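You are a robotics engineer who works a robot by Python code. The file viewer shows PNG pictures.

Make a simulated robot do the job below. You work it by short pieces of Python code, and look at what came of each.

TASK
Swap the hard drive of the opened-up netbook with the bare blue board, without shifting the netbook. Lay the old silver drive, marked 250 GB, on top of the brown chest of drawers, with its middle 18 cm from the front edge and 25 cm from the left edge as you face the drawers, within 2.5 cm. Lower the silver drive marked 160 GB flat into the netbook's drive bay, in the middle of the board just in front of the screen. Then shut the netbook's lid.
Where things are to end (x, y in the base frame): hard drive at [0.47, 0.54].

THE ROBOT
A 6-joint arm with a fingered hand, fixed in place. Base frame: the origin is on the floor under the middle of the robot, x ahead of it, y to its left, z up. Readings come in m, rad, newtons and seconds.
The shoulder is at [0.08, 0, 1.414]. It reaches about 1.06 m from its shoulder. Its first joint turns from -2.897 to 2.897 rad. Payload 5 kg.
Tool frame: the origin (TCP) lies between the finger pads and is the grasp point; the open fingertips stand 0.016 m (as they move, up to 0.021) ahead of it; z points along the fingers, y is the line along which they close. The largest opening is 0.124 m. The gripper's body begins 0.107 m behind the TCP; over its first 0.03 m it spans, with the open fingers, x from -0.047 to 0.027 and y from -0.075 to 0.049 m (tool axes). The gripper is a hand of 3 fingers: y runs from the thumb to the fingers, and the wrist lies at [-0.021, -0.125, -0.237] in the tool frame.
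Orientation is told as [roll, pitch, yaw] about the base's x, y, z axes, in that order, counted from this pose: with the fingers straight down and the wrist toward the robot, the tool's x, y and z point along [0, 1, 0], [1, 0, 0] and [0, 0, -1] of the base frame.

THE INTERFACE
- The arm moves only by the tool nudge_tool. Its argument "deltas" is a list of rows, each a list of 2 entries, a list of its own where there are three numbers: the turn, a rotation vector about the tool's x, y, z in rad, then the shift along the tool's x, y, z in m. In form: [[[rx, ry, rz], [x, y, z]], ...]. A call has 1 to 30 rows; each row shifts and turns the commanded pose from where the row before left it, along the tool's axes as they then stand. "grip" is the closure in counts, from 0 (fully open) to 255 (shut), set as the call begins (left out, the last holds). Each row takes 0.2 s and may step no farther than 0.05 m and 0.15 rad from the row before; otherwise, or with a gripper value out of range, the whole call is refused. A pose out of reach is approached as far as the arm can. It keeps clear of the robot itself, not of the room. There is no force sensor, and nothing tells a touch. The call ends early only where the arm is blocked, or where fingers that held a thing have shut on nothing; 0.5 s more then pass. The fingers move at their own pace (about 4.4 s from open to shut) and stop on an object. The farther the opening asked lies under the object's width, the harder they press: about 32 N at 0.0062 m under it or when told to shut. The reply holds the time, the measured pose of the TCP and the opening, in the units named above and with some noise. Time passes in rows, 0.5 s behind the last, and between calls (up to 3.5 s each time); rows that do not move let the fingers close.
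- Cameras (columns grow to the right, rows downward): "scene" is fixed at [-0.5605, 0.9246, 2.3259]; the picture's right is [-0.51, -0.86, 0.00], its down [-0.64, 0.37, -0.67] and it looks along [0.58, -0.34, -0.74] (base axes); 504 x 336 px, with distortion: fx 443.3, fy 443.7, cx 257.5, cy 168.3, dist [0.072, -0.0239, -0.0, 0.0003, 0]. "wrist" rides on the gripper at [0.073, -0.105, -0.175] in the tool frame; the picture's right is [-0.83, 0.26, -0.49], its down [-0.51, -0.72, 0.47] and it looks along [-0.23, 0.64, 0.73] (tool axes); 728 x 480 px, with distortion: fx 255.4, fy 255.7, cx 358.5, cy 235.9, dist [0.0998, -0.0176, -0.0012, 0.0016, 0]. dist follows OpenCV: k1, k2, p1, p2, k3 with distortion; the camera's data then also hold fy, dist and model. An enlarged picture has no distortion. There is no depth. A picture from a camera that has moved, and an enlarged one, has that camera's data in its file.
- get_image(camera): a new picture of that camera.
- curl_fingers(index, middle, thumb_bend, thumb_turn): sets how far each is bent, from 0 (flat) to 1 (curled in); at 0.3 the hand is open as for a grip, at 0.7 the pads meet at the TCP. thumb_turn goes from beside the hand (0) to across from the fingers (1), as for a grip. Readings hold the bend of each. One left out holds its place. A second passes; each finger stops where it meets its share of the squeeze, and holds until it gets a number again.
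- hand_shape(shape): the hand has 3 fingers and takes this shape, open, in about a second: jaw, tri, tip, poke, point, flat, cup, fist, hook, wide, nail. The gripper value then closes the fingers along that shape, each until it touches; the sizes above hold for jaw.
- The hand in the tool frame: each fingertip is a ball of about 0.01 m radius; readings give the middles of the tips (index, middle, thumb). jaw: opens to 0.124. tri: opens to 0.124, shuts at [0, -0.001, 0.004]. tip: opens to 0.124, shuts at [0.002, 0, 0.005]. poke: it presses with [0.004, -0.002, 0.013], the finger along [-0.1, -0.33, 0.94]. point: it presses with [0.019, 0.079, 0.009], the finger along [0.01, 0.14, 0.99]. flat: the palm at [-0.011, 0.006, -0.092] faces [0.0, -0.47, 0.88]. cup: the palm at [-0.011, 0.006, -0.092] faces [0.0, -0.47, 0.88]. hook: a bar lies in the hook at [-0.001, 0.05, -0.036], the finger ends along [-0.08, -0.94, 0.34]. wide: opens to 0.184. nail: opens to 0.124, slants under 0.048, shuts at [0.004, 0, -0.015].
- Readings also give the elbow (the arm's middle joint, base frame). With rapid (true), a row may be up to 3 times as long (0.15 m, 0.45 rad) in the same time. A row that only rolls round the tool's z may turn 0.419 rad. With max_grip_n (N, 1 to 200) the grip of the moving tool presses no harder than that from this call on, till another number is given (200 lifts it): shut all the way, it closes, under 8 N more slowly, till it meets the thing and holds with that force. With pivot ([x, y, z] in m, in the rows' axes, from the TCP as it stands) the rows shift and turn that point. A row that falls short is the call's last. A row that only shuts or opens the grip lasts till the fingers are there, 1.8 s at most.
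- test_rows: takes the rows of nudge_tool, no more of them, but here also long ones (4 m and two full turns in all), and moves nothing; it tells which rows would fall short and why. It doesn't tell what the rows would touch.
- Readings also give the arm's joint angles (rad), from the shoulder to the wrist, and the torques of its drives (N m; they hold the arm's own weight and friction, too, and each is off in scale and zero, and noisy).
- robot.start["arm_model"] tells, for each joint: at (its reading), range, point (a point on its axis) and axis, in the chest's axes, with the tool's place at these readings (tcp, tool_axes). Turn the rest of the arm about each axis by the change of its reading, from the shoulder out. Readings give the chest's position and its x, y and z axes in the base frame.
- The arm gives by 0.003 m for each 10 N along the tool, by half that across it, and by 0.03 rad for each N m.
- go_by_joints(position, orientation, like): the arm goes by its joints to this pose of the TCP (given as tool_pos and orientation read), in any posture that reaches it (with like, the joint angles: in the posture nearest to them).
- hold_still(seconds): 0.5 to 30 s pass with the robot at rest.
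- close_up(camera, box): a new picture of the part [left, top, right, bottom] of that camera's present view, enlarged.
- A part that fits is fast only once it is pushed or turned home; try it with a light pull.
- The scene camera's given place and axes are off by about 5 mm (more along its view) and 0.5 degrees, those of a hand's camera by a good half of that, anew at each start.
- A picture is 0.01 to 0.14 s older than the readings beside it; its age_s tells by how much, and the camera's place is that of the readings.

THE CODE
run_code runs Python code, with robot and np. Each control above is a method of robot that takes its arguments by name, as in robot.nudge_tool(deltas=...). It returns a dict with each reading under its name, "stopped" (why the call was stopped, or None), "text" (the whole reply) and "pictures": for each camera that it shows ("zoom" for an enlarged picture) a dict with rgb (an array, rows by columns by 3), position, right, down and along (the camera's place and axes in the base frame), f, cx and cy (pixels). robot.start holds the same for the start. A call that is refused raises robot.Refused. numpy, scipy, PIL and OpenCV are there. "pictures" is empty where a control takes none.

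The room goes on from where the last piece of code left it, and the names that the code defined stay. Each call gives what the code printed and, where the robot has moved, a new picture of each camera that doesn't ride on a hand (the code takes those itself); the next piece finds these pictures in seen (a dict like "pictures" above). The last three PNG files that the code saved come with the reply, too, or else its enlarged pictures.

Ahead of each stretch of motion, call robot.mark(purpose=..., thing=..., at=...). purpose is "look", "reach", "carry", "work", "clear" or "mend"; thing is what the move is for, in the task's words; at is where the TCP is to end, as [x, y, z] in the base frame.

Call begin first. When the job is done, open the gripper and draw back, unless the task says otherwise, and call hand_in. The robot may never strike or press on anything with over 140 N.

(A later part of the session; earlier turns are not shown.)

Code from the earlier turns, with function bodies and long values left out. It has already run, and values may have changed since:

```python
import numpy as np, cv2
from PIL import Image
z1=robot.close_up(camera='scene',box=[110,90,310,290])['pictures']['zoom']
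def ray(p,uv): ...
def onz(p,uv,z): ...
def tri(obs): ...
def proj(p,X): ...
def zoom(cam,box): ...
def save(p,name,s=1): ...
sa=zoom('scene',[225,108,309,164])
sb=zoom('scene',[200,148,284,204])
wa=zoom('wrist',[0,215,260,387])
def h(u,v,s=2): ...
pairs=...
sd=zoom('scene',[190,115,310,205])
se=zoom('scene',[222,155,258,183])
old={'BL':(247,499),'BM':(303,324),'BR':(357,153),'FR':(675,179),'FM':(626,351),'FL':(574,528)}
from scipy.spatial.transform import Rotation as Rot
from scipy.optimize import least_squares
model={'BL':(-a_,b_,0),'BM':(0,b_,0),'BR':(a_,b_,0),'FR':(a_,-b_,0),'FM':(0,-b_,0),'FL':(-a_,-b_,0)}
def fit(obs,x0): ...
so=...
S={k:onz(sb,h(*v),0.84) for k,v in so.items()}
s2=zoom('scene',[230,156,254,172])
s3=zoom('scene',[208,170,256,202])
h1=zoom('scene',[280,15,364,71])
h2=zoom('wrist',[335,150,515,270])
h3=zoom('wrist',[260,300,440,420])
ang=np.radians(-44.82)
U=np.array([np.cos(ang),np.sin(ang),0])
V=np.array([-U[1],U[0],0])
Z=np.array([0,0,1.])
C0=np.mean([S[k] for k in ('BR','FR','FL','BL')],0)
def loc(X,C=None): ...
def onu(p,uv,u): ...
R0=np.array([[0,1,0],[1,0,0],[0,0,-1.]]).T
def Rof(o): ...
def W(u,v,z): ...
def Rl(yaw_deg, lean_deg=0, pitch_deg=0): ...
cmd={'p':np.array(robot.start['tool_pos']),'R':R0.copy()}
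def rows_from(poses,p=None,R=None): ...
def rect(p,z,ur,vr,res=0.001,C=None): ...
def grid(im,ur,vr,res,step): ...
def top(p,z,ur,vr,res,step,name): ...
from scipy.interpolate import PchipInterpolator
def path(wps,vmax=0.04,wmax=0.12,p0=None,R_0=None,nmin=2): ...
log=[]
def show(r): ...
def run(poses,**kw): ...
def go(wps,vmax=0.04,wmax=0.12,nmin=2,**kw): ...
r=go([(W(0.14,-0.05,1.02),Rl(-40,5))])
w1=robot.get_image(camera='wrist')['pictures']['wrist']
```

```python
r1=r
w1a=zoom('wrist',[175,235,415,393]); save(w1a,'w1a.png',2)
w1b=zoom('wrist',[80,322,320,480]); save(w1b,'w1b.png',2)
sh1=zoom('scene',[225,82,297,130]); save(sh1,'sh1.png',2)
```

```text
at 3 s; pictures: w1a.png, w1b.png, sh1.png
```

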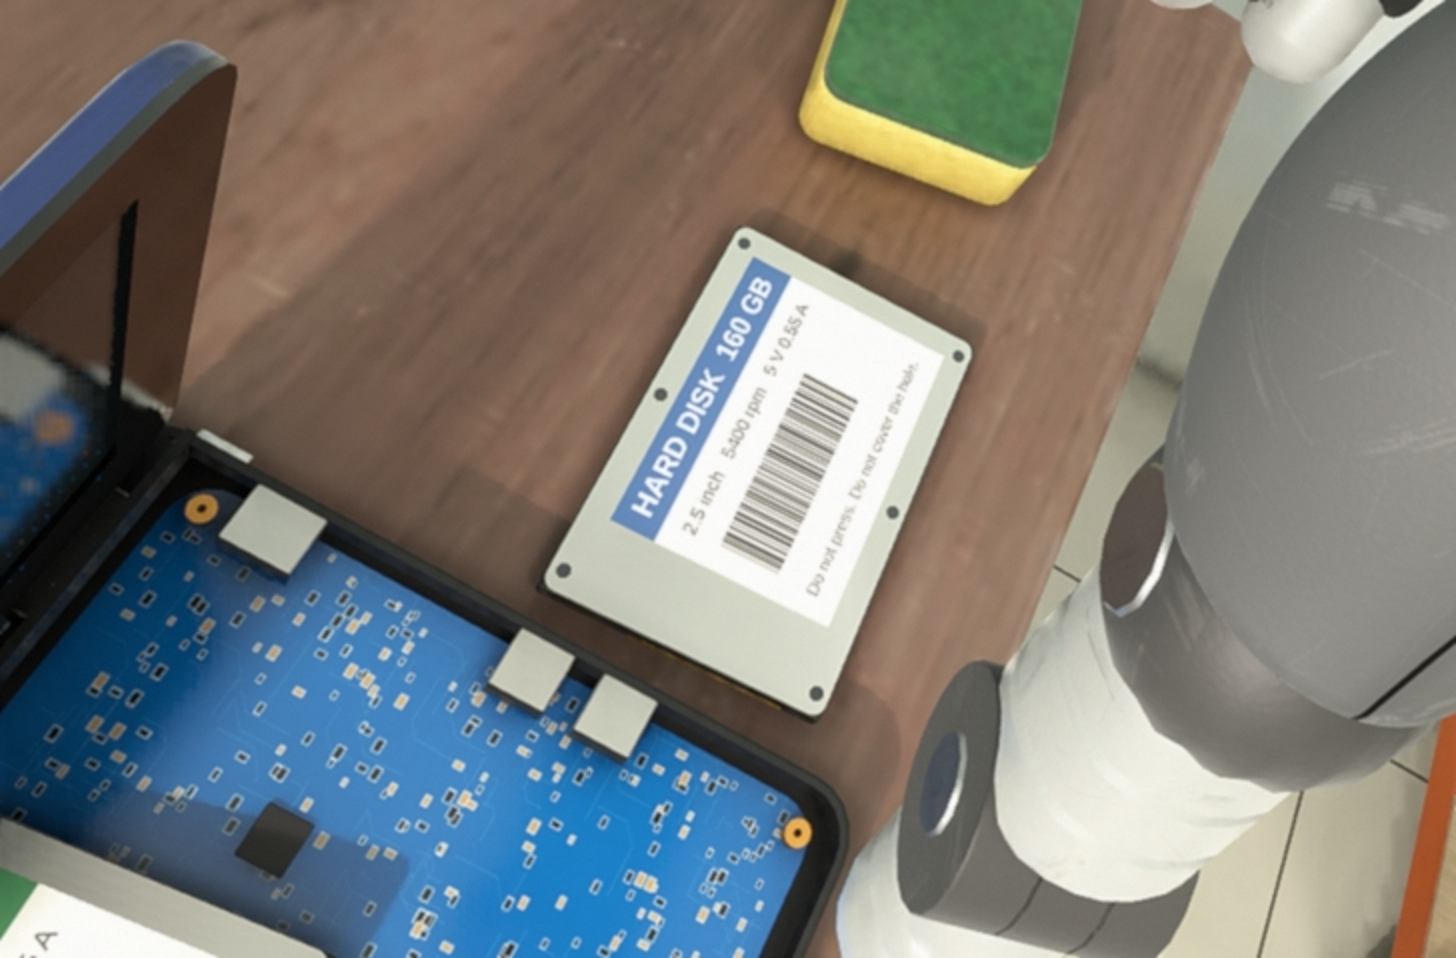

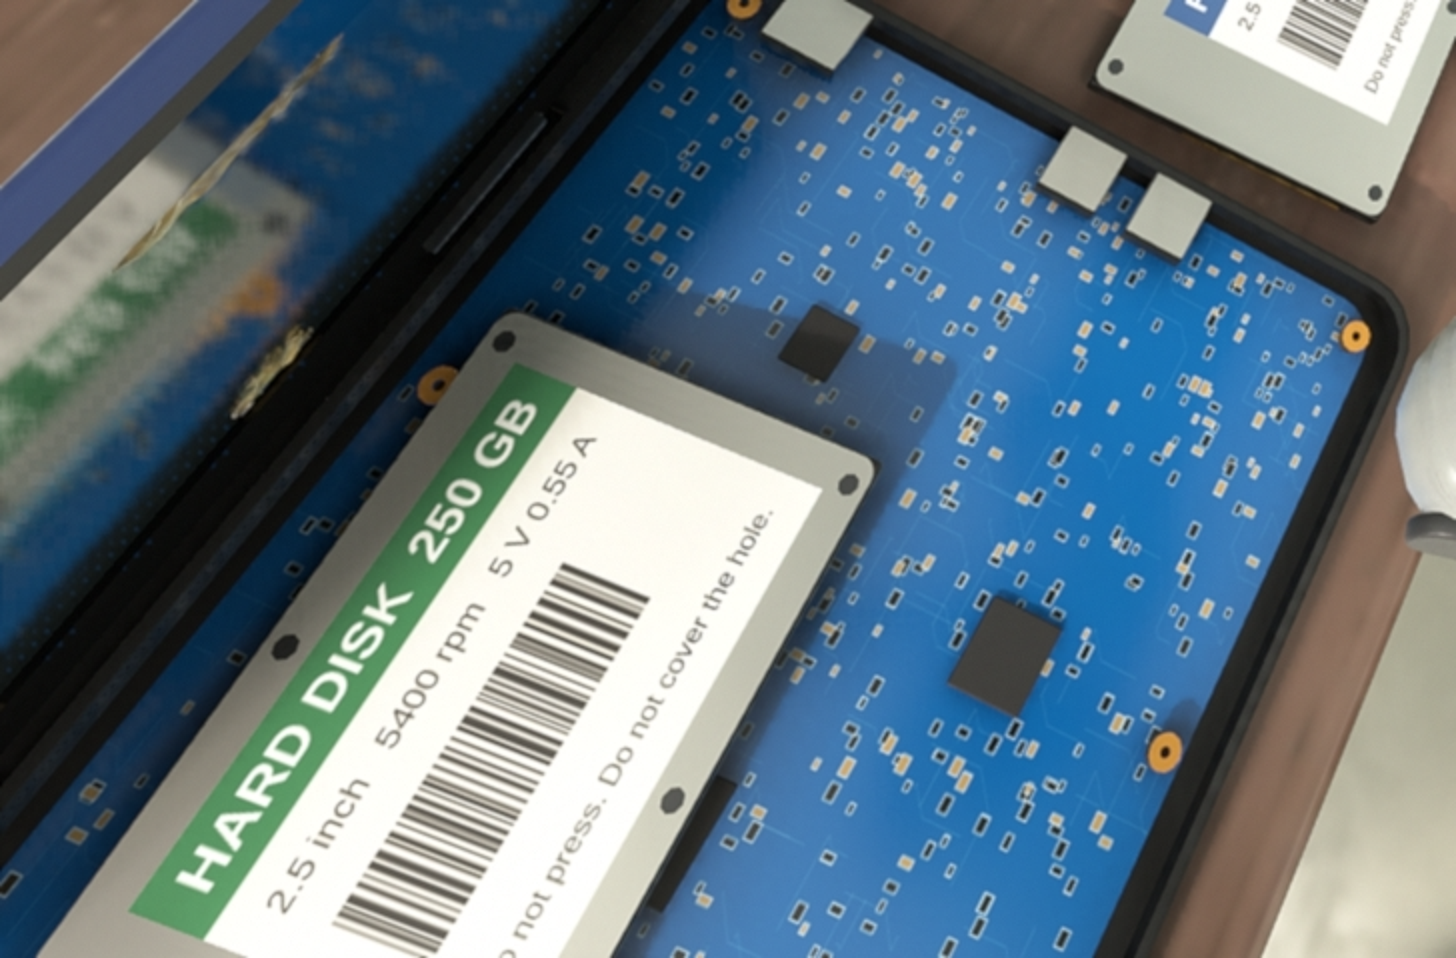

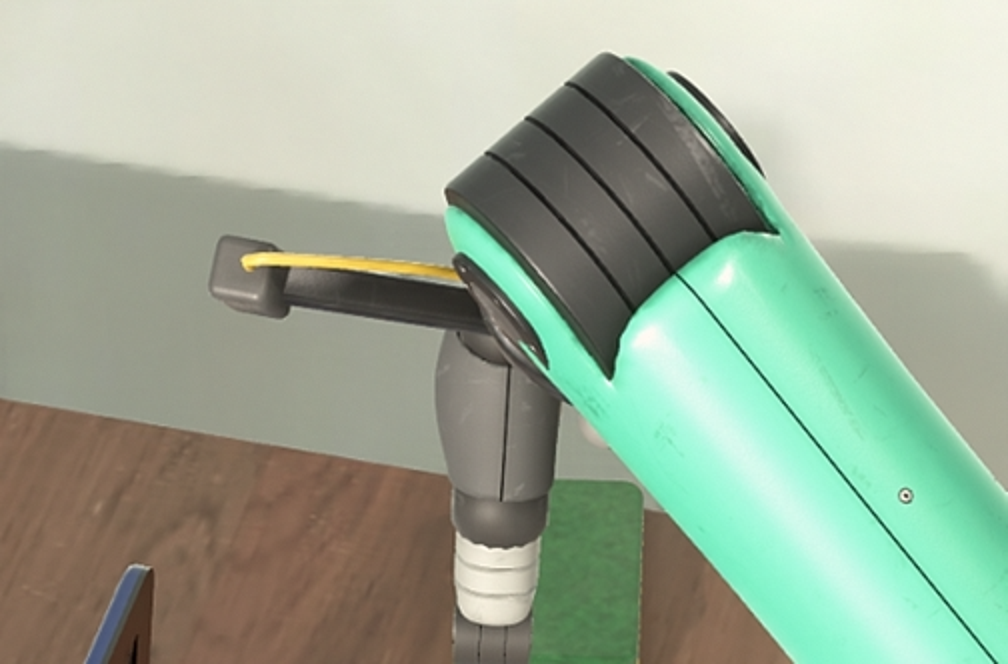

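```python
OBS=[] # (view id, picture, point name, uv)
def add(view,p,pre,d,s=2):
    for k,uv in d.items(): OBS.append((view,p,pre+k,np.array(h(*uv,s))))
add('s',sa,'n',{k:pairs[k][0] for k in old}); add('w0',wa,'n',{k:pairs[k][1] for k in old})
add('s',sa,'',{'sFR':(491,587),'sBR':(146,522),'cFR':(725,158)}); add('w0',wa,'',{'sFR':(118,756),'sBR':(99,245),'cFR':(1321,533)})
add('s',sb,'s',so); add('s',se,'o',old)
add('w1',w1a,'',{'nBL':(563,570),'nBM':(660,394),'nBR':(744,243),'nFR':(958,356),'nFM':(892,512),'nFL':(816,693),'sBR':(201,508),'sFR':(797,832)})
add('w1',w1b,'',{'oBR':(504,341),'oBM':(285,647),'oFR':(848,484),'oFM':(672,800),'sF2':(1164,752),'sB2':(439,385),'sFR':(1355,336)})
def corr(p,x,xv=None):
    q=dict(p); M=np.array([p['right'],p['down'],p['along']]).T
    pos=np.array(p['position'])+M@x[:3]; M=M@Rot.from_rotvec(x[3:6]).as_matrix()
    if xv is not None:
        pos=pos+xv[:3]; M=Rot.from_rotvec(xv[3:]).as_matrix()@M
    q['position']=pos; q['right'],q['down'],q['along']=M.T; return q
def BA(verbose=True,extra=None):
    global PT,XS,XW,XV
    names=sorted({o[2] for o in OBS}); views=sorted({o[0] for o in OBS}-{'s'})
    x0=np.r_[np.zeros(12+6*len(views)),np.concatenate([next(onz(o[1],o[3],0.84) for o in OBS if o[2]==n) for n in names])]
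    def un(x): return x[:6],x[6:12],{v:x[12+6*i:18+6*i] for i,v in enumerate(views)},dict(zip(names,x[12+6*len(views):].reshape(-1,3)))
    def f(x):
        xs,xw,xv,P=un(x); r=[xs/[.005,.005,.008,.007,.007,.007],xw/[.003,.003,.004,.004,.004,.004]]
        for v in views: r.append(xv[v]/[.0004,.0004,.0004,.001,.001,.001])
        cache={}
        for v,p,n,uv in OBS:
            if id(p) not in cache: cache[id(p)]=corr(p,xs) if v=='s' else corr(p,xw,xv[v])
            r.append((proj(cache[id(p)],P[n])[0]-uv)/(1.5 if n[0]=='c' else 0.4))
        for g in 'ns':
            zs=np.array([P[n][2] for n in names if n[0]==g]); r.append((zs-zs.mean())/0.0001)
        for a in old:
            for b in old:
                if a<b: r.append([(np.linalg.norm(P['o'+a]-P['o'+b])-np.linalg.norm(P['n'+a]-P['n'+b]))/0.0001])
        r.append((P['oBL']+P['oFR']-P['oBR']-P['oFL'])/1e-4); r.append((P['oBL']+P['oBR']-2*P['oBM'])/1e-4); r.append((P['oFL']+P['oFR']-2*P['oFM'])/1e-4)
        if extra: r+=extra(xs,xw,xv,P)
        return np.concatenate(r)
    s=least_squares(f,x0,x_scale=1e-3); XS,XW,XV,PT=un(s.x); sd_=un(np.sqrt(np.diag(np.linalg.pinv(s.jac.T@s.jac))))
    if verbose:
        print('cost',2*s.cost,len(s.fun)-len(x0),'XS',XS,'XW',XW,'+-',sd_[1])
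        for n in names: print(n,loc(PT[n]),sd_[3][n])
BA()
```

```text
cost 26.145238560160532 69 XS [-0.0026  0.0008  0.0037 -0.0062  0.0015  0.0009] XW [-0.0007 -0.0005 -0.0016  0.0007 -0.0088 -0.0004] +- [0.002  0.0022 0.0029 0.0024 0.0019 0.0024]
cFR [ 0.3864 -0.1076  0.82  ] [0.0021 0.0018 0.0047]
nBL [ 0.1329 -0.0019  0.8267] [0.0016 0.0015 0.0038]
nBM [0.1778 0.0002 0.8267] [0.0016 0.0015 0.0038]
nBR [0.2227 0.0023 0.8267] [0.0015 0.0014 0.0038]
nFL [ 0.1359 -0.0648  0.8267] [0.0017 0.0016 0.0038]
nFM [ 0.1808 -0.0627  0.8267] [0.0017 0.0015 0.0038]
nFR [ 0.2257 -0.0606  0.8267] [0.0016 0.0015 0.0038]
oBL [-0.0453  0.0572  0.8363] [0.0018 0.0017 0.0037]
oBM [-0.0004  0.0597  0.8362] [0.0018 0.0017 0.0037]
oBR [0.0445 0.0623 0.8361] [0.0017 0.0016 0.0038]
oFL [-0.0417 -0.0053  0.8421] [0.0019 0.0017 0.0037]
oFM [ 0.0032 -0.0028  0.842 ] [0.0018 0.0017 0.0037]
oFR [ 0.0481 -0.0003  0.8419] [0.0017 0.0016 0.0037]
sB2 [0.0356 0.067  0.8323] [0.0017 0.0016 0.0038]
sB3 [-0.0497  0.0673  0.8323] [0.0019 0.0018 0.0038]
sBL [-0.1276  0.0675  0.8323] [0.002  0.0019 0.0038]
sBR [0.1085 0.0669 0.8323] [0.0016 0.0015 0.0038]
sF2 [ 0.035  -0.0728  0.8324] [0.0019 0.0017 0.0038]
sF3 [-0.0496 -0.0727  0.8323] [0.002  0.0018 0.0038]
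sFL [-0.128  -0.0727  0.8323] [0.0021 0.0019 0.0038]
sFR [ 0.108  -0.073   0.8323] [0.0018 0.0016 0.0038]
at 3 s; pictures: none, as the robot has not moved
```

```python
def tips_w(r): return np.array(r['tool_pos'])+np.array(r['fingertips'])@Rof(r['orientation']).T
def draw_tips(p,r,x,name,s=1,rad=(0.01,0.01,0.011)):
    q=corr(p,x); im=np.array(Image.fromarray(p['rgb']).resize((p['rgb'].shape[1]*s,p['rgb'].shape[0]*s),Image.BICUBIC))
    for t,ra in zip(tips_w(r),rad):
        d=t-q['position']; d/=np.linalg.norm(d); a=np.cross(d,Z); a/=np.linalg.norm(a); b=np.cross(d,a)
        th=np.linspace(0,6.28,40); pts=(proj(q,np.r_[t+ra*(np.outer(np.cos(th),a)+np.outer(np.sin(th),b)),[t]])+0.5)*s-0.5
        for c in pts: cv2.circle(im,(int(round(c[0])),int(round(c[1]))),1,(255,0,0),-1)
    Image.fromarray(im).save(name)
draw_tips(h1,robot.start,XS,'a.png',2); draw_tips(h2,robot.start,XW,'b.png',1); draw_tips(h3,robot.start,XW,'c.png',1)
```

```text
at 3 s; pictures: a.png, b.png, c.png
```

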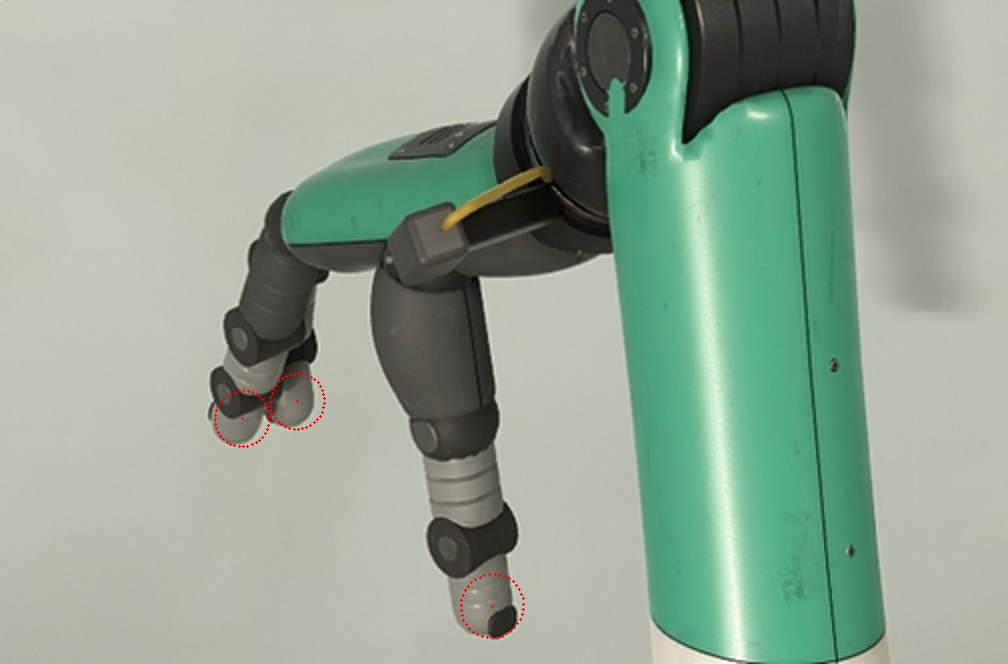

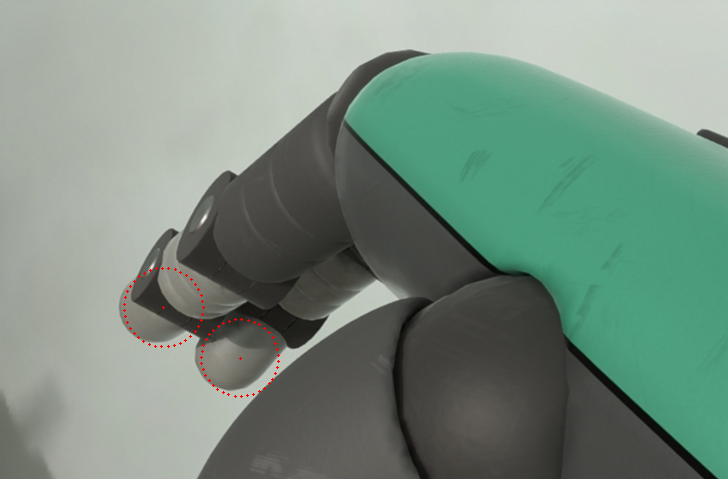

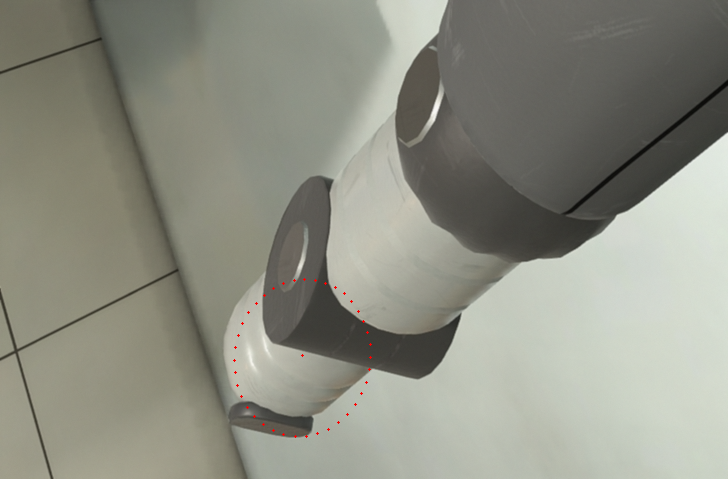

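```python
t0=tips_w(robot.start)
def extra(xs,xw,xv,P):
    r=[]
    r.append((proj(corr(h2,xw),t0[:2])-[(156,305),(233,353)]).ravel()/2.5)
    r.append((proj(corr(h3,xw),t0[2])-[(287,345)]).ravel()/5)
    r.append((proj(corr(h1,xs),t0)-[h(236,418),h(289,402),h(482,607)]).ravel()/1.5)
    r.append([(np.linalg.norm(P['nBL']-P['nBR'])-0.09)/0.0003])
    return r
BA(extra=extra)
def S_(p): return corr(p,XS)
def W_(p,v=None): return corr(p,XW,XV.get(v))
X,e=tri([(S_(sa),h(132,179)),(W_(w1a,'w1'),h(235,66))]); print('lid TR inner',loc(X),e)
X,e=tri([(S_(sa),h(121,236)),(W_(w1a,'w1'),h(138,200))]); print('screen TR',loc(X),e)
for uu in (0.125,0.127):
    print('lid TL',loc(onu(S_(sd),h(265,362),-uu-0.009)),'lid BL inner',loc(onu(S_(sd),h(265,547),-uu-0.009)),'BL outer',loc(onu(S_(sd),h(253,545),-uu-0.009)),'BR',loc(onu(S_(sd),h(389,252),uu-0.009)))
X,e=tri([(S_(s2),h(561,206)),(W_(w1b,'w1'),h(819,304))]); print('chip',loc(X),e)
X,e=tri([(S_(s2),h(493,166)),(W_(w1b,'w1'),h(801,250))]); print('?',loc(X),e)
X,e=tri([(S_(s2),h(975,421)),(W_(w1b,'w1'),h(1062,629))]); print('chip2',loc(X),e)
top(S_(sb),0.83,(-0.16,0.14),(-0.1,0.1),0.0003,0.02,'t1.png')
```

```text
cost 30.86269331903442 82 XS [ 0.0001  0.0009 -0.0006 -0.0065  0.0011  0.0013] XW [ 0.0014  0.0002 -0.0023 -0.0002 -0.0099 -0.0009] +- [0.0006 0.0007 0.0012 0.0021 0.0016 0.0021]
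cFR [ 0.3865 -0.1098  0.8199] [0.0016 0.0013 0.0028]
nBL [ 0.1326 -0.004   0.8268] [0.0008 0.0009 0.0013]
nBM [ 0.1776 -0.0019  0.8268] [0.0008 0.0009 0.0013]
nBR [0.2225 0.0002 0.8268] [0.0008 0.0008 0.0013]
nFL [ 0.1356 -0.067   0.8268] [0.0008 0.0009 0.0013]
nFM [ 0.1806 -0.0649  0.8268] [0.0008 0.0009 0.0013]
nFR [ 0.2256 -0.0628  0.8268] [0.0008 0.0009 0.0013]
oBL [-0.046   0.0552  0.8367] [0.0009 0.0011 0.0014]
oBM [-0.001   0.0578  0.8366] [0.0009 0.001  0.0014]
oBR [0.0439 0.0603 0.8365] [0.0008 0.001  0.0014]
oFL [-0.0424 -0.0075  0.8424] [0.0009 0.0011 0.0014]
oFM [ 0.0025 -0.0049  0.8423] [0.0008 0.001  0.0013]
oFR [ 0.0475 -0.0024  0.8422] [0.0008 0.001  0.0013]
sB2 [0.035  0.065  0.8326] [0.0009 0.001  0.0014]
sB3 [-0.0503  0.0654  0.8326] [0.001  0.0011 0.0014]
sBL [-0.1283  0.0656  0.8326] [0.0011 0.0012 0.0014]
sBR [0.1081 0.0649 0.8326] [0.0008 0.0009 0.0014]
sF2 [ 0.0345 -0.075   0.8326] [0.0008 0.001  0.0014]
sF3 [-0.0502 -0.0749  0.8326] [0.0009 0.0012 0.0014]
sFL [-0.1288 -0.0749  0.8326] [0.001  0.0012 0.0014]
sFR [ 0.1076 -0.0753  0.8325] [0.0008 0.001  0.0013]
lid TR inner [0.1172 0.0658 1.0055] [0.0006, 0.0006]
screen TR [0.1019 0.0669 0.9907] [0.0001, 0.0001]
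lid TL [-0.134   0.0688  1.0049] lid BL inner [-0.134   0.0803  0.8416] BL outer [-0.134   0.0876  0.8412] BR [0.116  0.0782 0.8401]
lid TL [-0.136   0.068   1.0072] lid BL inner [-0.136   0.0794  0.8442] BL outer [-0.136   0.0868  0.8438] BR [0.118  0.0788 0.838 ]
chip [0.0701 0.02   0.829 ] [0.0001, 0.0001]
? [0.076  0.0302 0.8287] [0.0019, 0.0019]
chip2 [ 0.0435 -0.0489  0.8298] [0.0, 0.0]
at 3 s; pictures: t1.png
```

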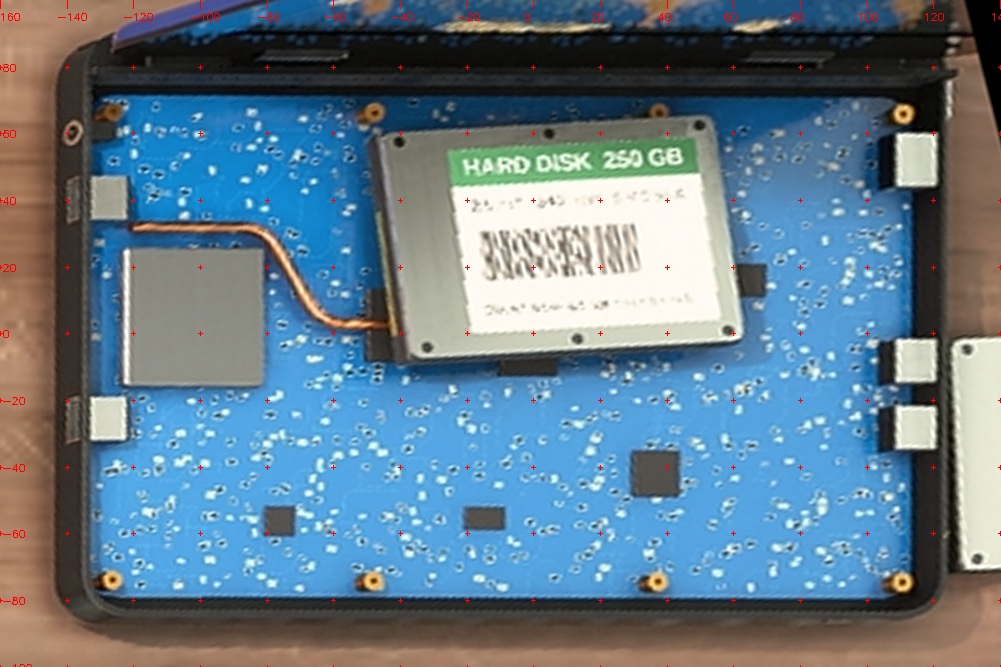

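```python
YO=-44.82+3.25
robot.mark(purpose='reach',thing='old silver drive, 250 GB',at=W(0.001,0.026,0.847).tolist())
r=go([(W(0.02,0.012,0.92),Rl(YO,2.5)),(W(0.001,0.026,0.875),Rl(YO,2),0.02)],vmax=0.035,grip=22)
r2=r
w2=robot.get_image(camera='wrist')['pictures']['wrist']; save(w2,'w2.png',2)
sh2=zoom('scene',[190,105,295,175]); save(sh2,'sh2.png',2)
```

```text
t 5.2 stopped None loc [0.001  0.0248 0.8762] err mm [-0.0139 -1.1834  1.2   ] rot err [-0.0019  0.0041 -0.0036] open 0.1146 [0.33, 0.34, 0.33, 0.98]
 tips tool [[0.0085, 0.0658, 0.0052], [-0.0163, 0.065, 0.0051], [0.0003, -0.0666, 0.0043]] 
 tips loc [[0.0662, 0.0375, 0.8715], [0.0668, 0.0127, 0.8706], [-0.0655, 0.0213, 0.8718]] 
 q [-0.731, 0.436, 0.0, 1.398, -0.642, -1.679, 1.344] tau [0.26, 23.31, -0.66, 8.94, -1.25, 0.75, 0.01]
at 5 s; pictures: scene, w2.png, sh2.png
```

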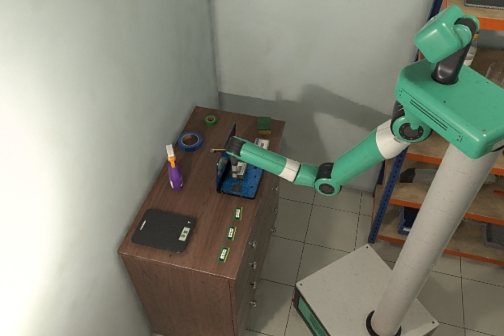

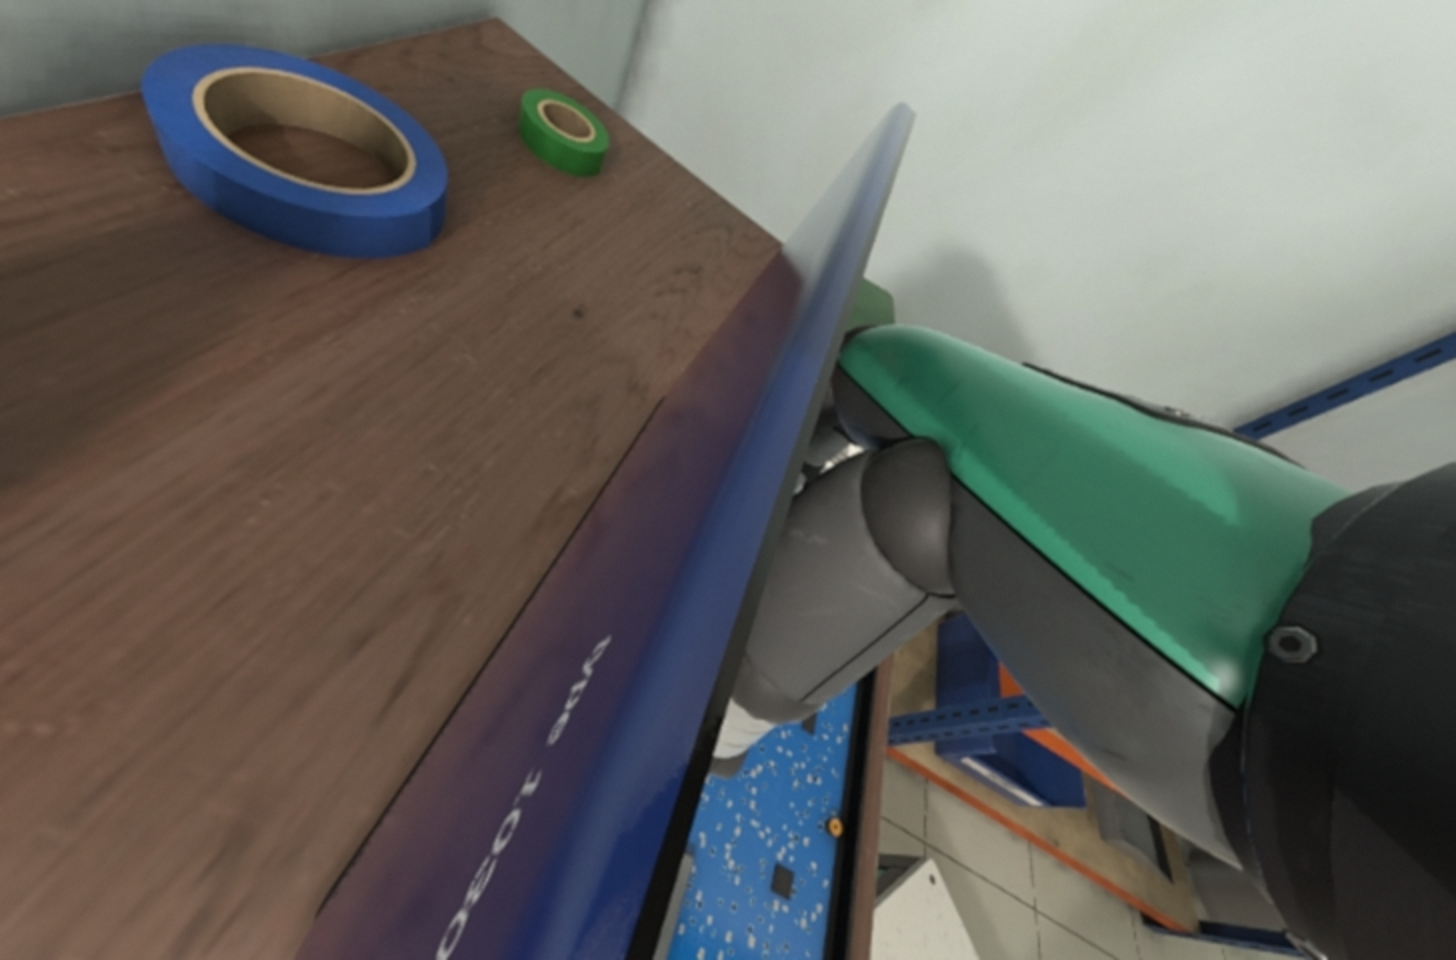

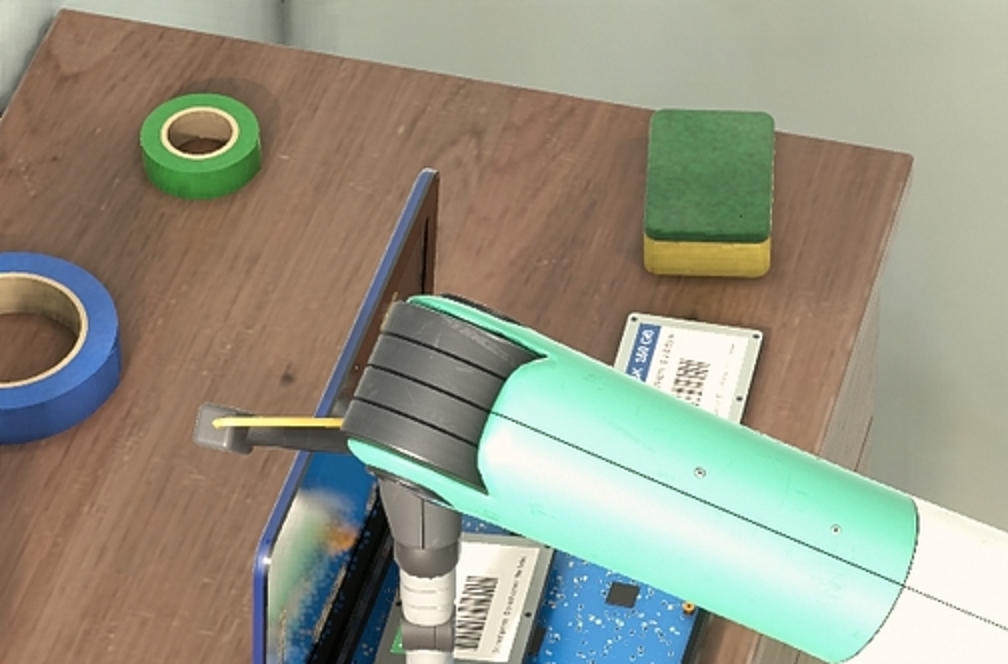

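```python
def line_vz(obs):
    A=[];b=[]
    for p,uv in obs:
        o,d=ray(p,uv); o=loc(o)[1:]; d=np.array([d@V,d@Z]); n=np.array([d[1],-d[0]])/np.linalg.norm(d); A.append(n); b.append(n@o)
    x=np.linalg.lstsq(np.array(A),np.array(b),rcond=None)[0]; return x,np.array(A)@x-b
print('cam',loc(W_(w2)['position']))
print('lid top inner',line_vz([(W_(w2),h(657,957)),(W_(w2),h(800,466)),(W_(w2),h(862,281)),(W_(w1b,'w1'),h(0,297)),(W_(w1b,'w1'),h(313,0))]))
sh3=zoom('scene',[216,160,264,192]); draw_tips(sh3,r2,XS,'a.png',2)
w2b=zoom('wrist',[320,360,500,479]); save(w2b,'w2b.png',2)
sh4=zoom('scene',[204,139,240,163]); save(sh4,'sh4.png',2)
print((proj(S_(sh4),W_(w2)['position'])+0.5)*2)
```

```text
cam [-0.1114  0.0842  1.0557]
lid top inner (array([0.0652, 1.0118]), array([-0.0001,  0.0003, -0.0002,  0.0005, -0.0005]))
[[306.654 326.448]]
at 5 s; pictures: a.png, w2b.png, sh4.png
```

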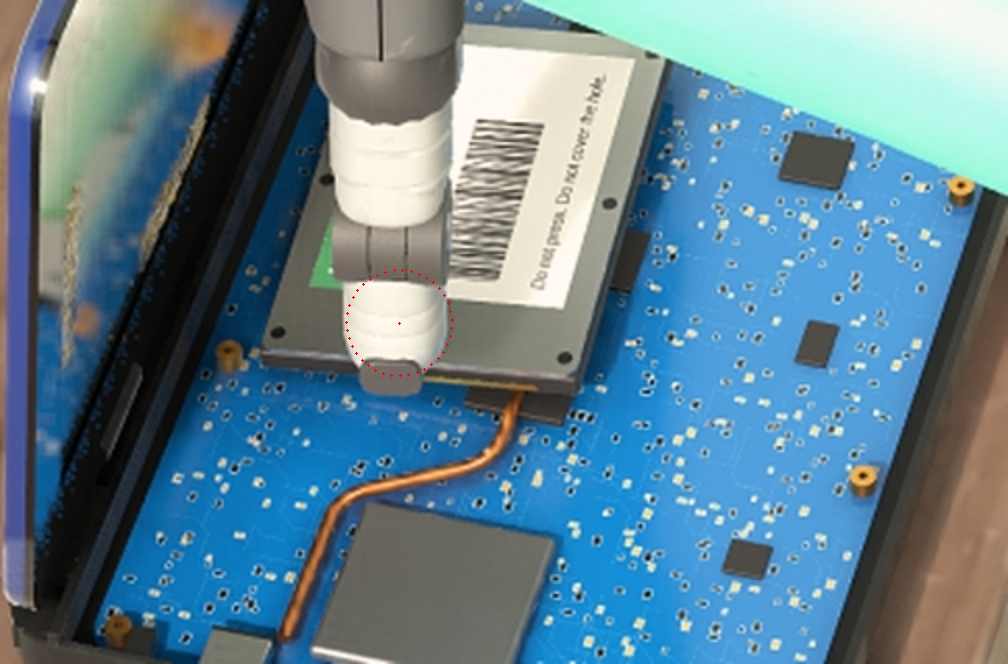

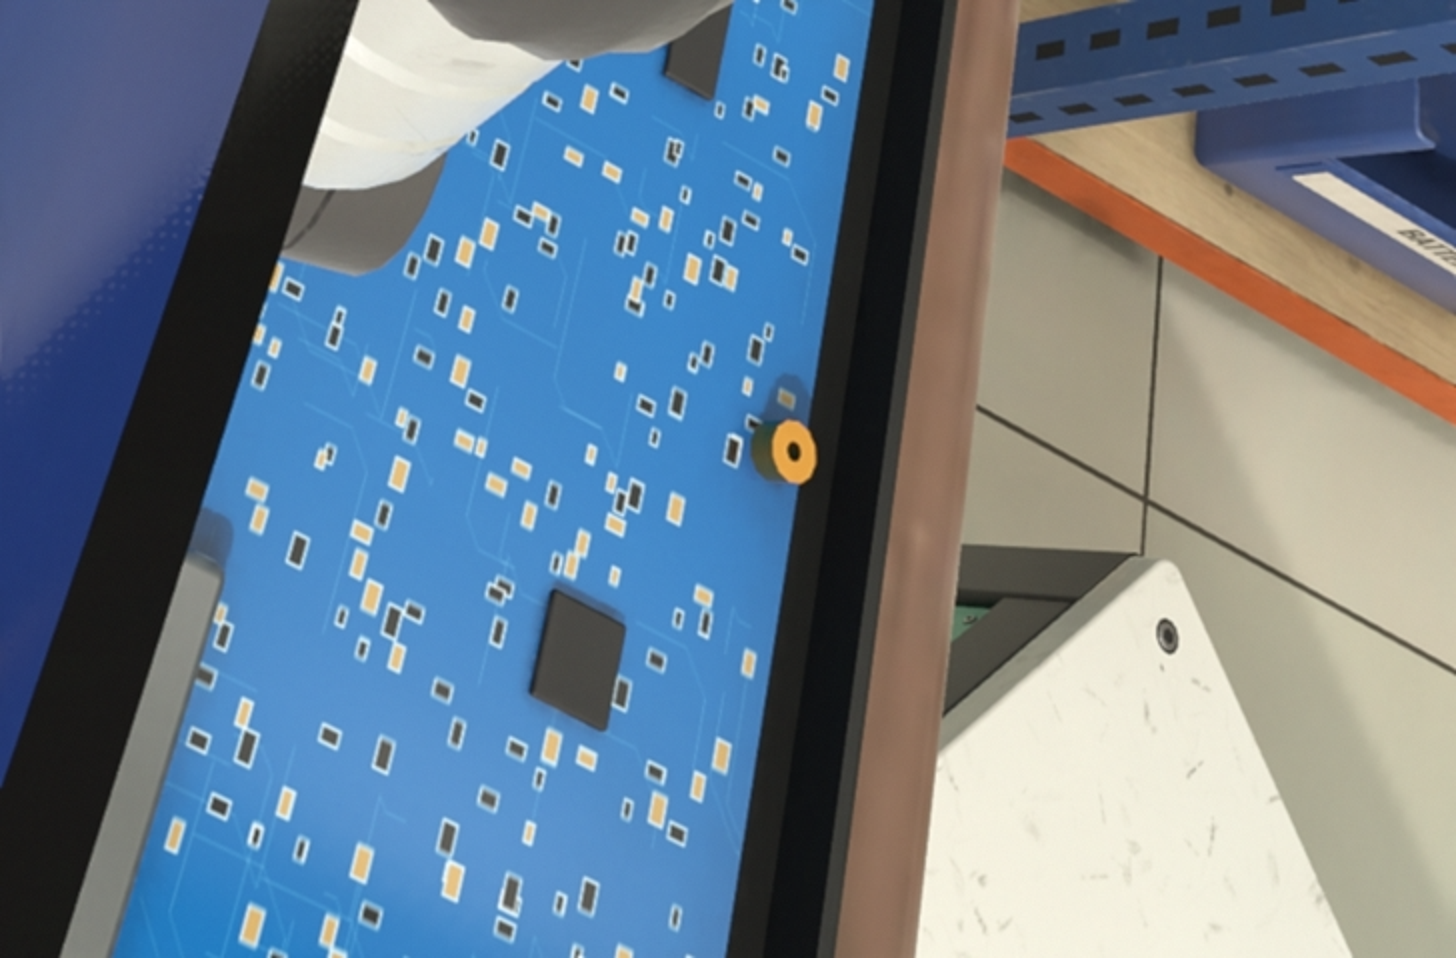

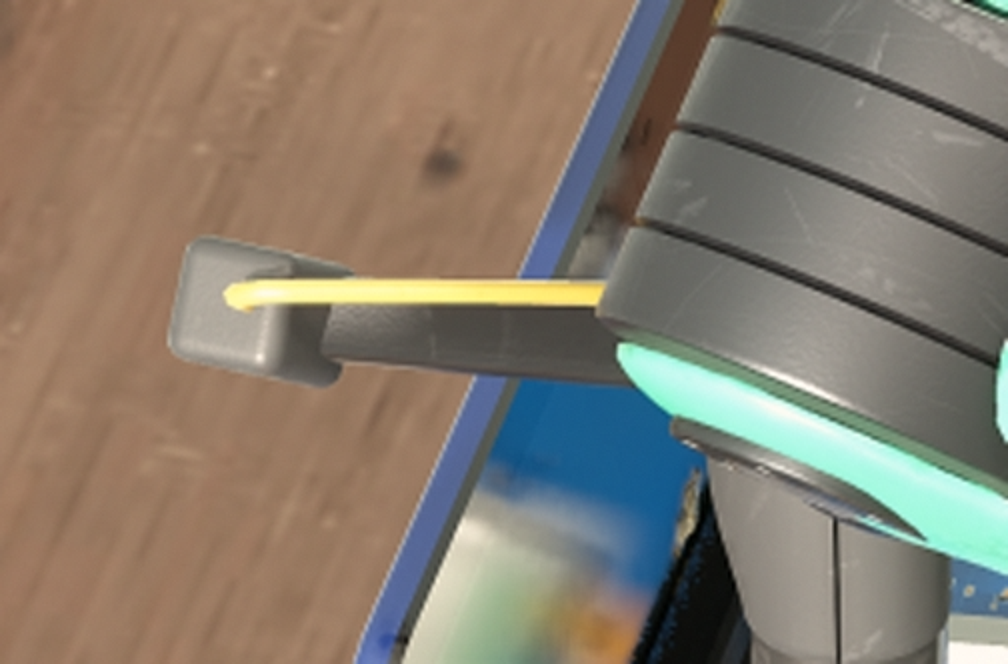

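```python
add('w2',w2b,'',{'sF2':(794,452)}); BA(verbose=False,extra=extra)
print(loc(np.mean([PT['o'+k] for k in old],0)),loc(np.mean([PT['n'+k] for k in old],0)),loc(PT['sF2']))
for a,b in (((1100,823),(676,509)),((1139,772),(733,450)),((847,767),(399,473))):
    X,e=tri([(W_(w1b,'w1'),h(*a)),(W_(w2b,'w2'),h(*b))]); print('board',loc(X),e)
r=go([(W(0.001,0.028,0.845),Rl(YO,2))],vmax=0.012)
def hold(n=1,**kw): return run([(cmd['p'],cmd['R'])]*n,**kw)
r=hold(1,grip=255,max_grip_n=14)
sh3=zoom('scene',[216,160,264,192]); draw_tips(sh3,r,XS,'a.png',2)
w3=robot.get_image(camera='wrist')['pictures']['wrist']; save(w3,'w3.png',1)
```

```text
[-0.046   0.0061  0.81  ] [ 0.1493 -0.0483  0.7922] [-0.0047 -0.1042  0.8005]
board [-0.0169 -0.1015  0.7853] [0.0025, 0.0025]
board [-0.0076 -0.1032  0.7905] [0.0014, 0.0014]
board [-0.0307 -0.054   0.7964] [0.0017, 0.0017]
t 6.6 stopped None loc [-0.0006  0.0269  0.8451] err mm [-1.5629 -1.0572  0.1   ] rot err [-0.0019  0.0041 -0.0036] open 0.1146 [0.33, 0.34, 0.33, 0.98]
 tips tool [[0.0085, 0.0658, 0.0052], [-0.0163, 0.065, 0.0051], [0.0001, -0.0682, 0.004]] 
 tips loc [[0.0646, 0.0396, 0.8404], [0.0653, 0.0148, 0.8395], [-0.0686, 0.0231, 0.841]] 
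 q [-0.733, 0.431, 0.0, 1.325, -0.639, -1.62, 1.391] tau [-0.03, 23.12, -0.49, 8.95, -1.25, 0.69, 0.03]
t 8.2 stopped None loc [-0.0004  0.0275  0.8472] err mm [-1.4197 -0.4919  2.2   ] rot err [ 0.0001 -0.0009 -0.0025] open 0.0931 [0.4, 0.4, 0.4, 0.99]
 tips tool [[0.0078, 0.056, 0.0051], [-0.0153, 0.0568, 0.0047], [-0.0001, -0.0582, 0.0033]] 
 tips loc [[0.055, 0.0388, 0.8424], [0.0572, 0.0158, 0.842], [-0.0585, 0.0241, 0.8439]] 
 q [-0.733, 0.438, 0.0, 1.319, -0.637, -1.625, 1.388] tau [-0.25, 21.86, -0.31, 7.56, -1.15, 0.46, -0.06]
at 8 s; pictures: scene, a.png, w3.png
```

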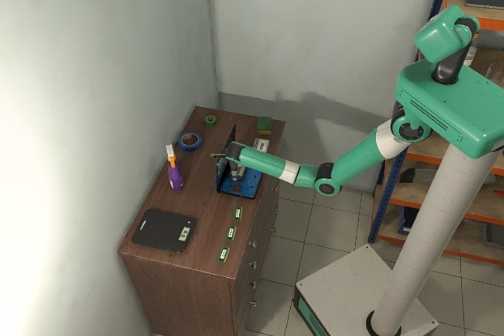

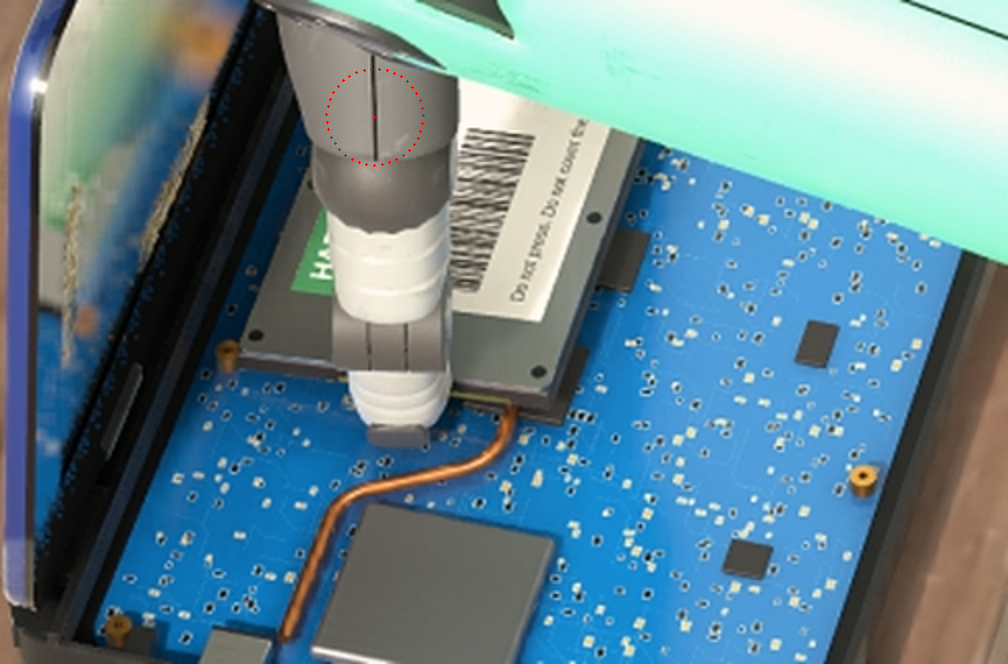

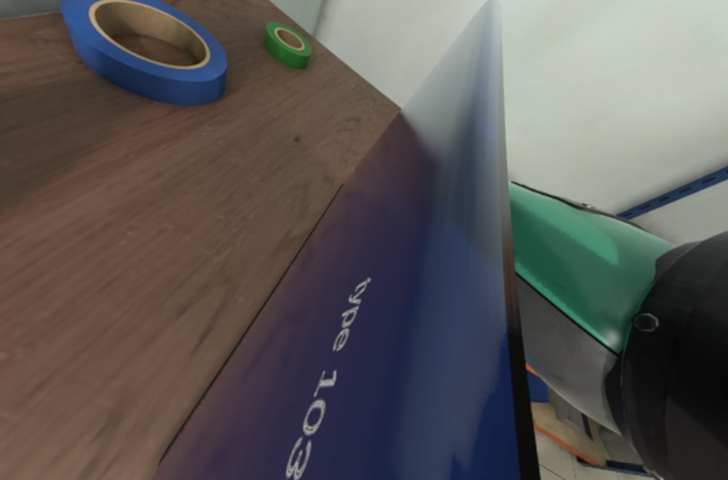

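```python
OBS.pop(); add('w2',w2b,'',{'sF3':(794,452)}); BA(extra=extra)
def line_o(p,d,x0,s=2):
    c,e,res=fit([(p,{k:h(*v,s) for k,v in d.items()})],x0); return loc(c),e+[44.82,0,0],res
model={k:(np.sign(v[0])*0.045,v[1],0) for k,v in model.items()}
for k,uv,z in (('BL',(255,335),PT['oBL'][2]),('FL',(539,371),PT['oFL'][2]),('FM',(594,217),PT['oFM'][2])): print(k,loc(onz(S_(sh3),h(*uv),z)))
sh5=zoom('scene',[225,171,246,185]); draw_tips(sh5,r,XS,'a.png',2)
```

```text
cost 31.975151753531694 84 XS [ 0.0008  0.0016 -0.002  -0.0063  0.0008  0.0008] XW [ 0.0015  0.0002 -0.0023 -0.0003 -0.0105 -0.0016] +- [0.0006 0.0007 0.0012 0.002  0.0015 0.0019]
cFR [ 0.3863 -0.1098  0.8198] [0.0016 0.0013 0.0027]
nBL [ 0.1322 -0.0042  0.8266] [0.0007 0.0009 0.0012]
nBM [ 0.1772 -0.002   0.8266] [0.0007 0.0008 0.0012]
nBR [0.2223 0.0001 0.8266] [0.0007 0.0008 0.0012]
nFL [ 0.1353 -0.0672  0.8266] [0.0007 0.0009 0.0012]
nFM [ 0.1803 -0.065   0.8266] [0.0007 0.0009 0.0012]
nFR [ 0.2253 -0.0629  0.8266] [0.0007 0.0009 0.0012]
oBL [-0.0465  0.055   0.8364] [0.0008 0.001  0.0013]
oBM [-0.0015  0.0576  0.8363] [0.0007 0.0009 0.0013]
oBR [0.0435 0.0601 0.8362] [0.0007 0.0009 0.0012]
oFL [-0.0428 -0.0077  0.8421] [0.0007 0.001  0.0013]
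oFM [ 0.0021 -0.0052  0.842 ] [0.0007 0.0009 0.0012]
oFR [ 0.0471 -0.0026  0.8419] [0.0007 0.0009 0.0012]
sB2 [0.0345 0.0649 0.8323] [0.0007 0.0009 0.0012]
sB3 [-0.0508  0.0651  0.8323] [0.0009 0.001  0.0012]
sBL [-0.1289  0.0653  0.8323] [0.0009 0.001  0.0012]
sBR [0.1077 0.0648 0.8323] [0.0007 0.0009 0.0012]
sF2 [ 0.0341 -0.0753  0.8324] [0.0007 0.001  0.0012]
sF3 [-0.0508 -0.0753  0.8323] [0.0007 0.0011 0.0012]
sFL [-0.1293 -0.0753  0.8323] [0.0008 0.0012 0.0012]
sFR [ 0.1073 -0.0755  0.8323] [0.0007 0.001  0.0012]
BL [-0.0483  0.0597  0.8364]
FL [-0.0477 -0.0034  0.8421]
FM [-0.0026 -0.003   0.842 ]
at 8 s; pictures: a.png
```

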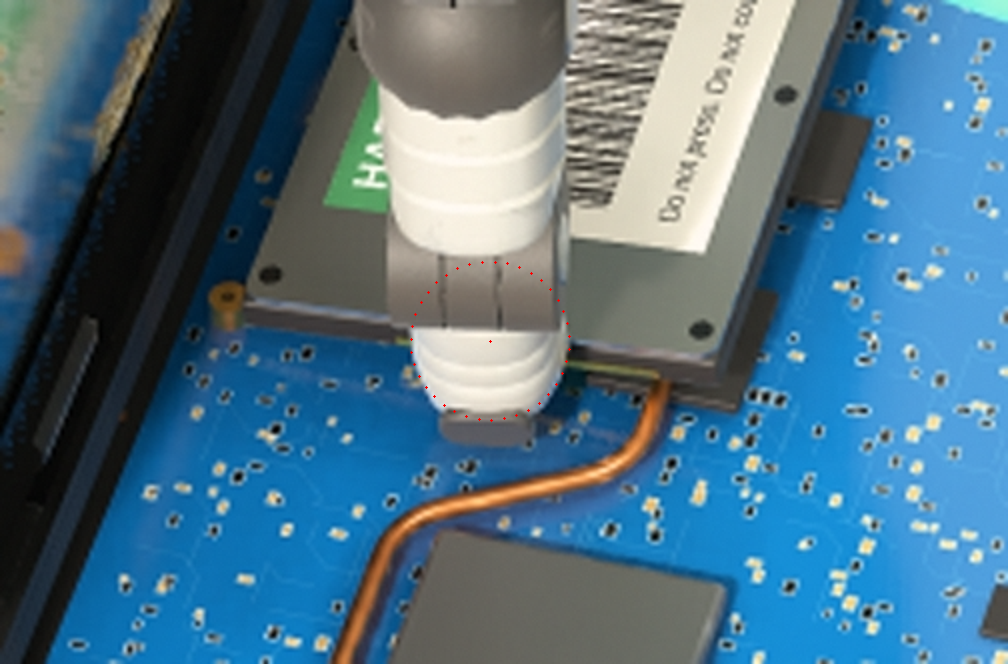

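```python
robot.mark(purpose='carry',thing='old silver drive, 250 GB',at=[0.47,0.54,0.837])
r=go([(W(0.001,0.027,0.858),Rl(YO,2),0.005),(W(-0.002,0.022,0.885),Rl(YO,3),0.012)])
sh3=zoom('scene',[216,156,264,188]); draw_tips(sh3,r,XS,'a.png',2)
```

```text
t 9.7 stopped stopped in row 6: the held thing left the tool; the commanded pose is now the measured one loc [-0.0001  0.0211  0.8786] err mm [ 1.9136 -0.9277 -6.4   ] rot err [ 0.0032 -0.0104 -0.0044] open 0.0664 [0.48, 0.48, 0.49, 1.0]
 tips tool [[0.0082, 0.0423, 0.005], [-0.0151, 0.0426, 0.0053], [0.0003, -0.0417, 0.003]] 
 tips loc [[0.0416, 0.032, 0.8738], [0.0433, 0.0088, 0.8725], [-0.0417, 0.0189, 0.8757]] 
 q [-0.733, 0.429, 0.0, 1.415, -0.639, -1.689, 1.339] tau [-0.28, 23.61, -0.67, 8.68, -1.39, 0.63, 0.11]
time_s: 9.7
tool_pos: [0.6199, 0.3238, 0.8786]
orientation: [0.042, 0.003, -0.721]
opening: 0.0664
shape: jaw
bend: [0.48, 0.48, 0.49, 1.0]
fingertips: [[0.0082, 0.0423, 0.005], [-0.0151, 0.0426, 0.0053], [0.0003, -0.0417, 0.003]]
joint angles: [-0.733, 0.429, 0.0, 1.415, -0.639, -1.689, 1.339]
joint torques: [-0.28, 23.61, -0.67, 8.68, -1.39, 0.63, 0.11]
elbow: [0.2346, 0.1419, 1.0546]
joints allow a turn about the tool's z of: [0.873, -3.491]
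chest position: [-0.0, 0.0009, 1.414]
chest axes: [[1.0, 0.0004, 0.0], [-0.0004, 1.0, -0.0001], [0.0, 0.0001, 1.0]]
stopped in row 6: the held thing left the tool; the commanded pose is now the measured one
at 10 s; pictures: scene, a.png
```

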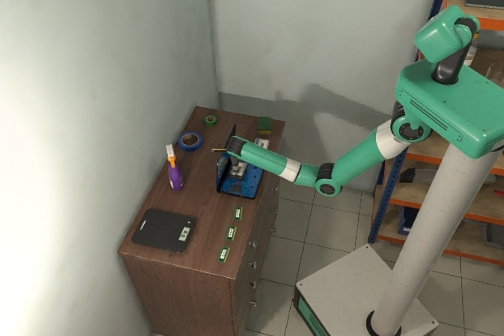

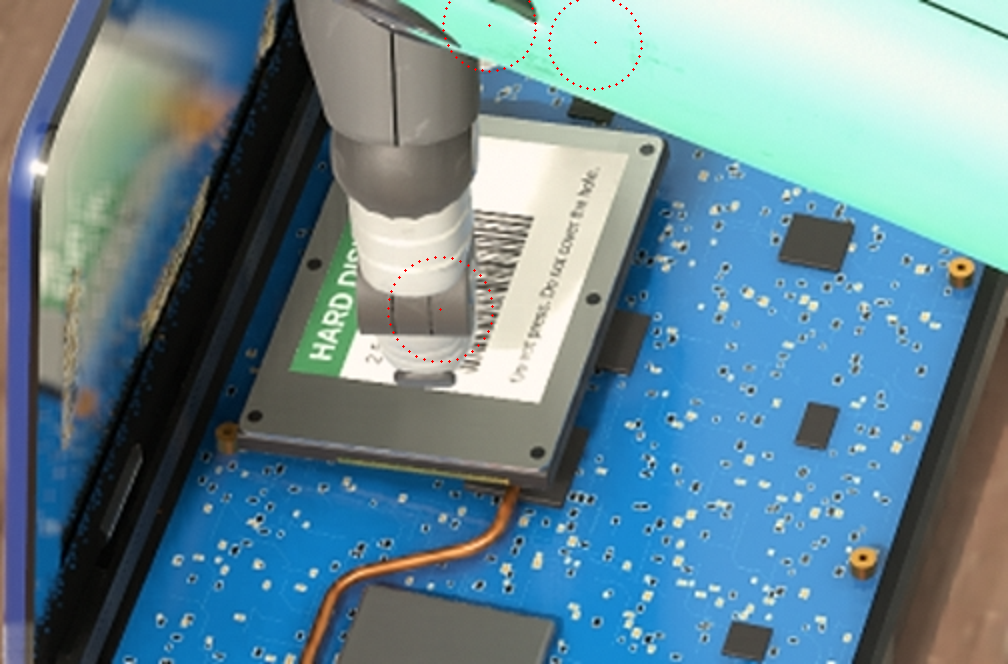

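```python
def sync(r): cmd['p']=np.array(r['tool_pos']); cmd['R']=Rof(r['orientation'])
sync(r)
for k,uv in (('BL',(254,416)),('BM',(314,264)),('FL',(538,452)),('FM',(593,299)),('FR',(646,149))): print(k,loc(onz(S_(sh3),h(*uv),PT['o'+k][2])))
o,d=ray(W_(w2b,'w2'),h(773,452)); t=((PT['sF3']-o)[:2]@d[:2])/(d[:2]@d[:2]); print('board z',(o+t*d)[2])
robot.mark(purpose='mend',thing='old silver drive, 250 GB',at=W(-0.003,0.0285,0.842).tolist())
YO=-44.82+1.3
r=go([(W(-0.002,0.0285,0.866),Rl(YO,0))],vmax=0.003,nmin=12,grip=24)
```

```text
BL [-0.048   0.06    0.8364]
BM [-0.003   0.0601  0.8363]
FL [-0.0474 -0.0031  0.8421]
FM [-0.0026 -0.0028  0.842 ]
FR [ 0.0426 -0.0023  0.8419]
board z 0.8286700629722881
t 12.3 stopped None loc [-0.0031  0.0309  0.8653] err mm [-1.096   2.4106 -0.7   ] rot err [ 0.005   0.003  -0.0026] open 0.1122 [0.34, 0.34, 0.34, 0.98]
 tips tool [[0.0086, 0.0659, 0.0057], [-0.0142, 0.0659, 0.0051], [-0.0006, -0.0672, 0.0039]] 
 tips loc [[0.0625, 0.0412, 0.8593], [0.0631, 0.0184, 0.8598], [-0.0703, 0.0286, 0.8617]] 
 q [-0.742, 0.48, 0.0, 1.306, -0.646, -1.698, 1.388] tau [-0.43, 24.39, -0.96, 9.33, -1.36, 0.65, 0.07]
at 12 s; pictures: scene
```

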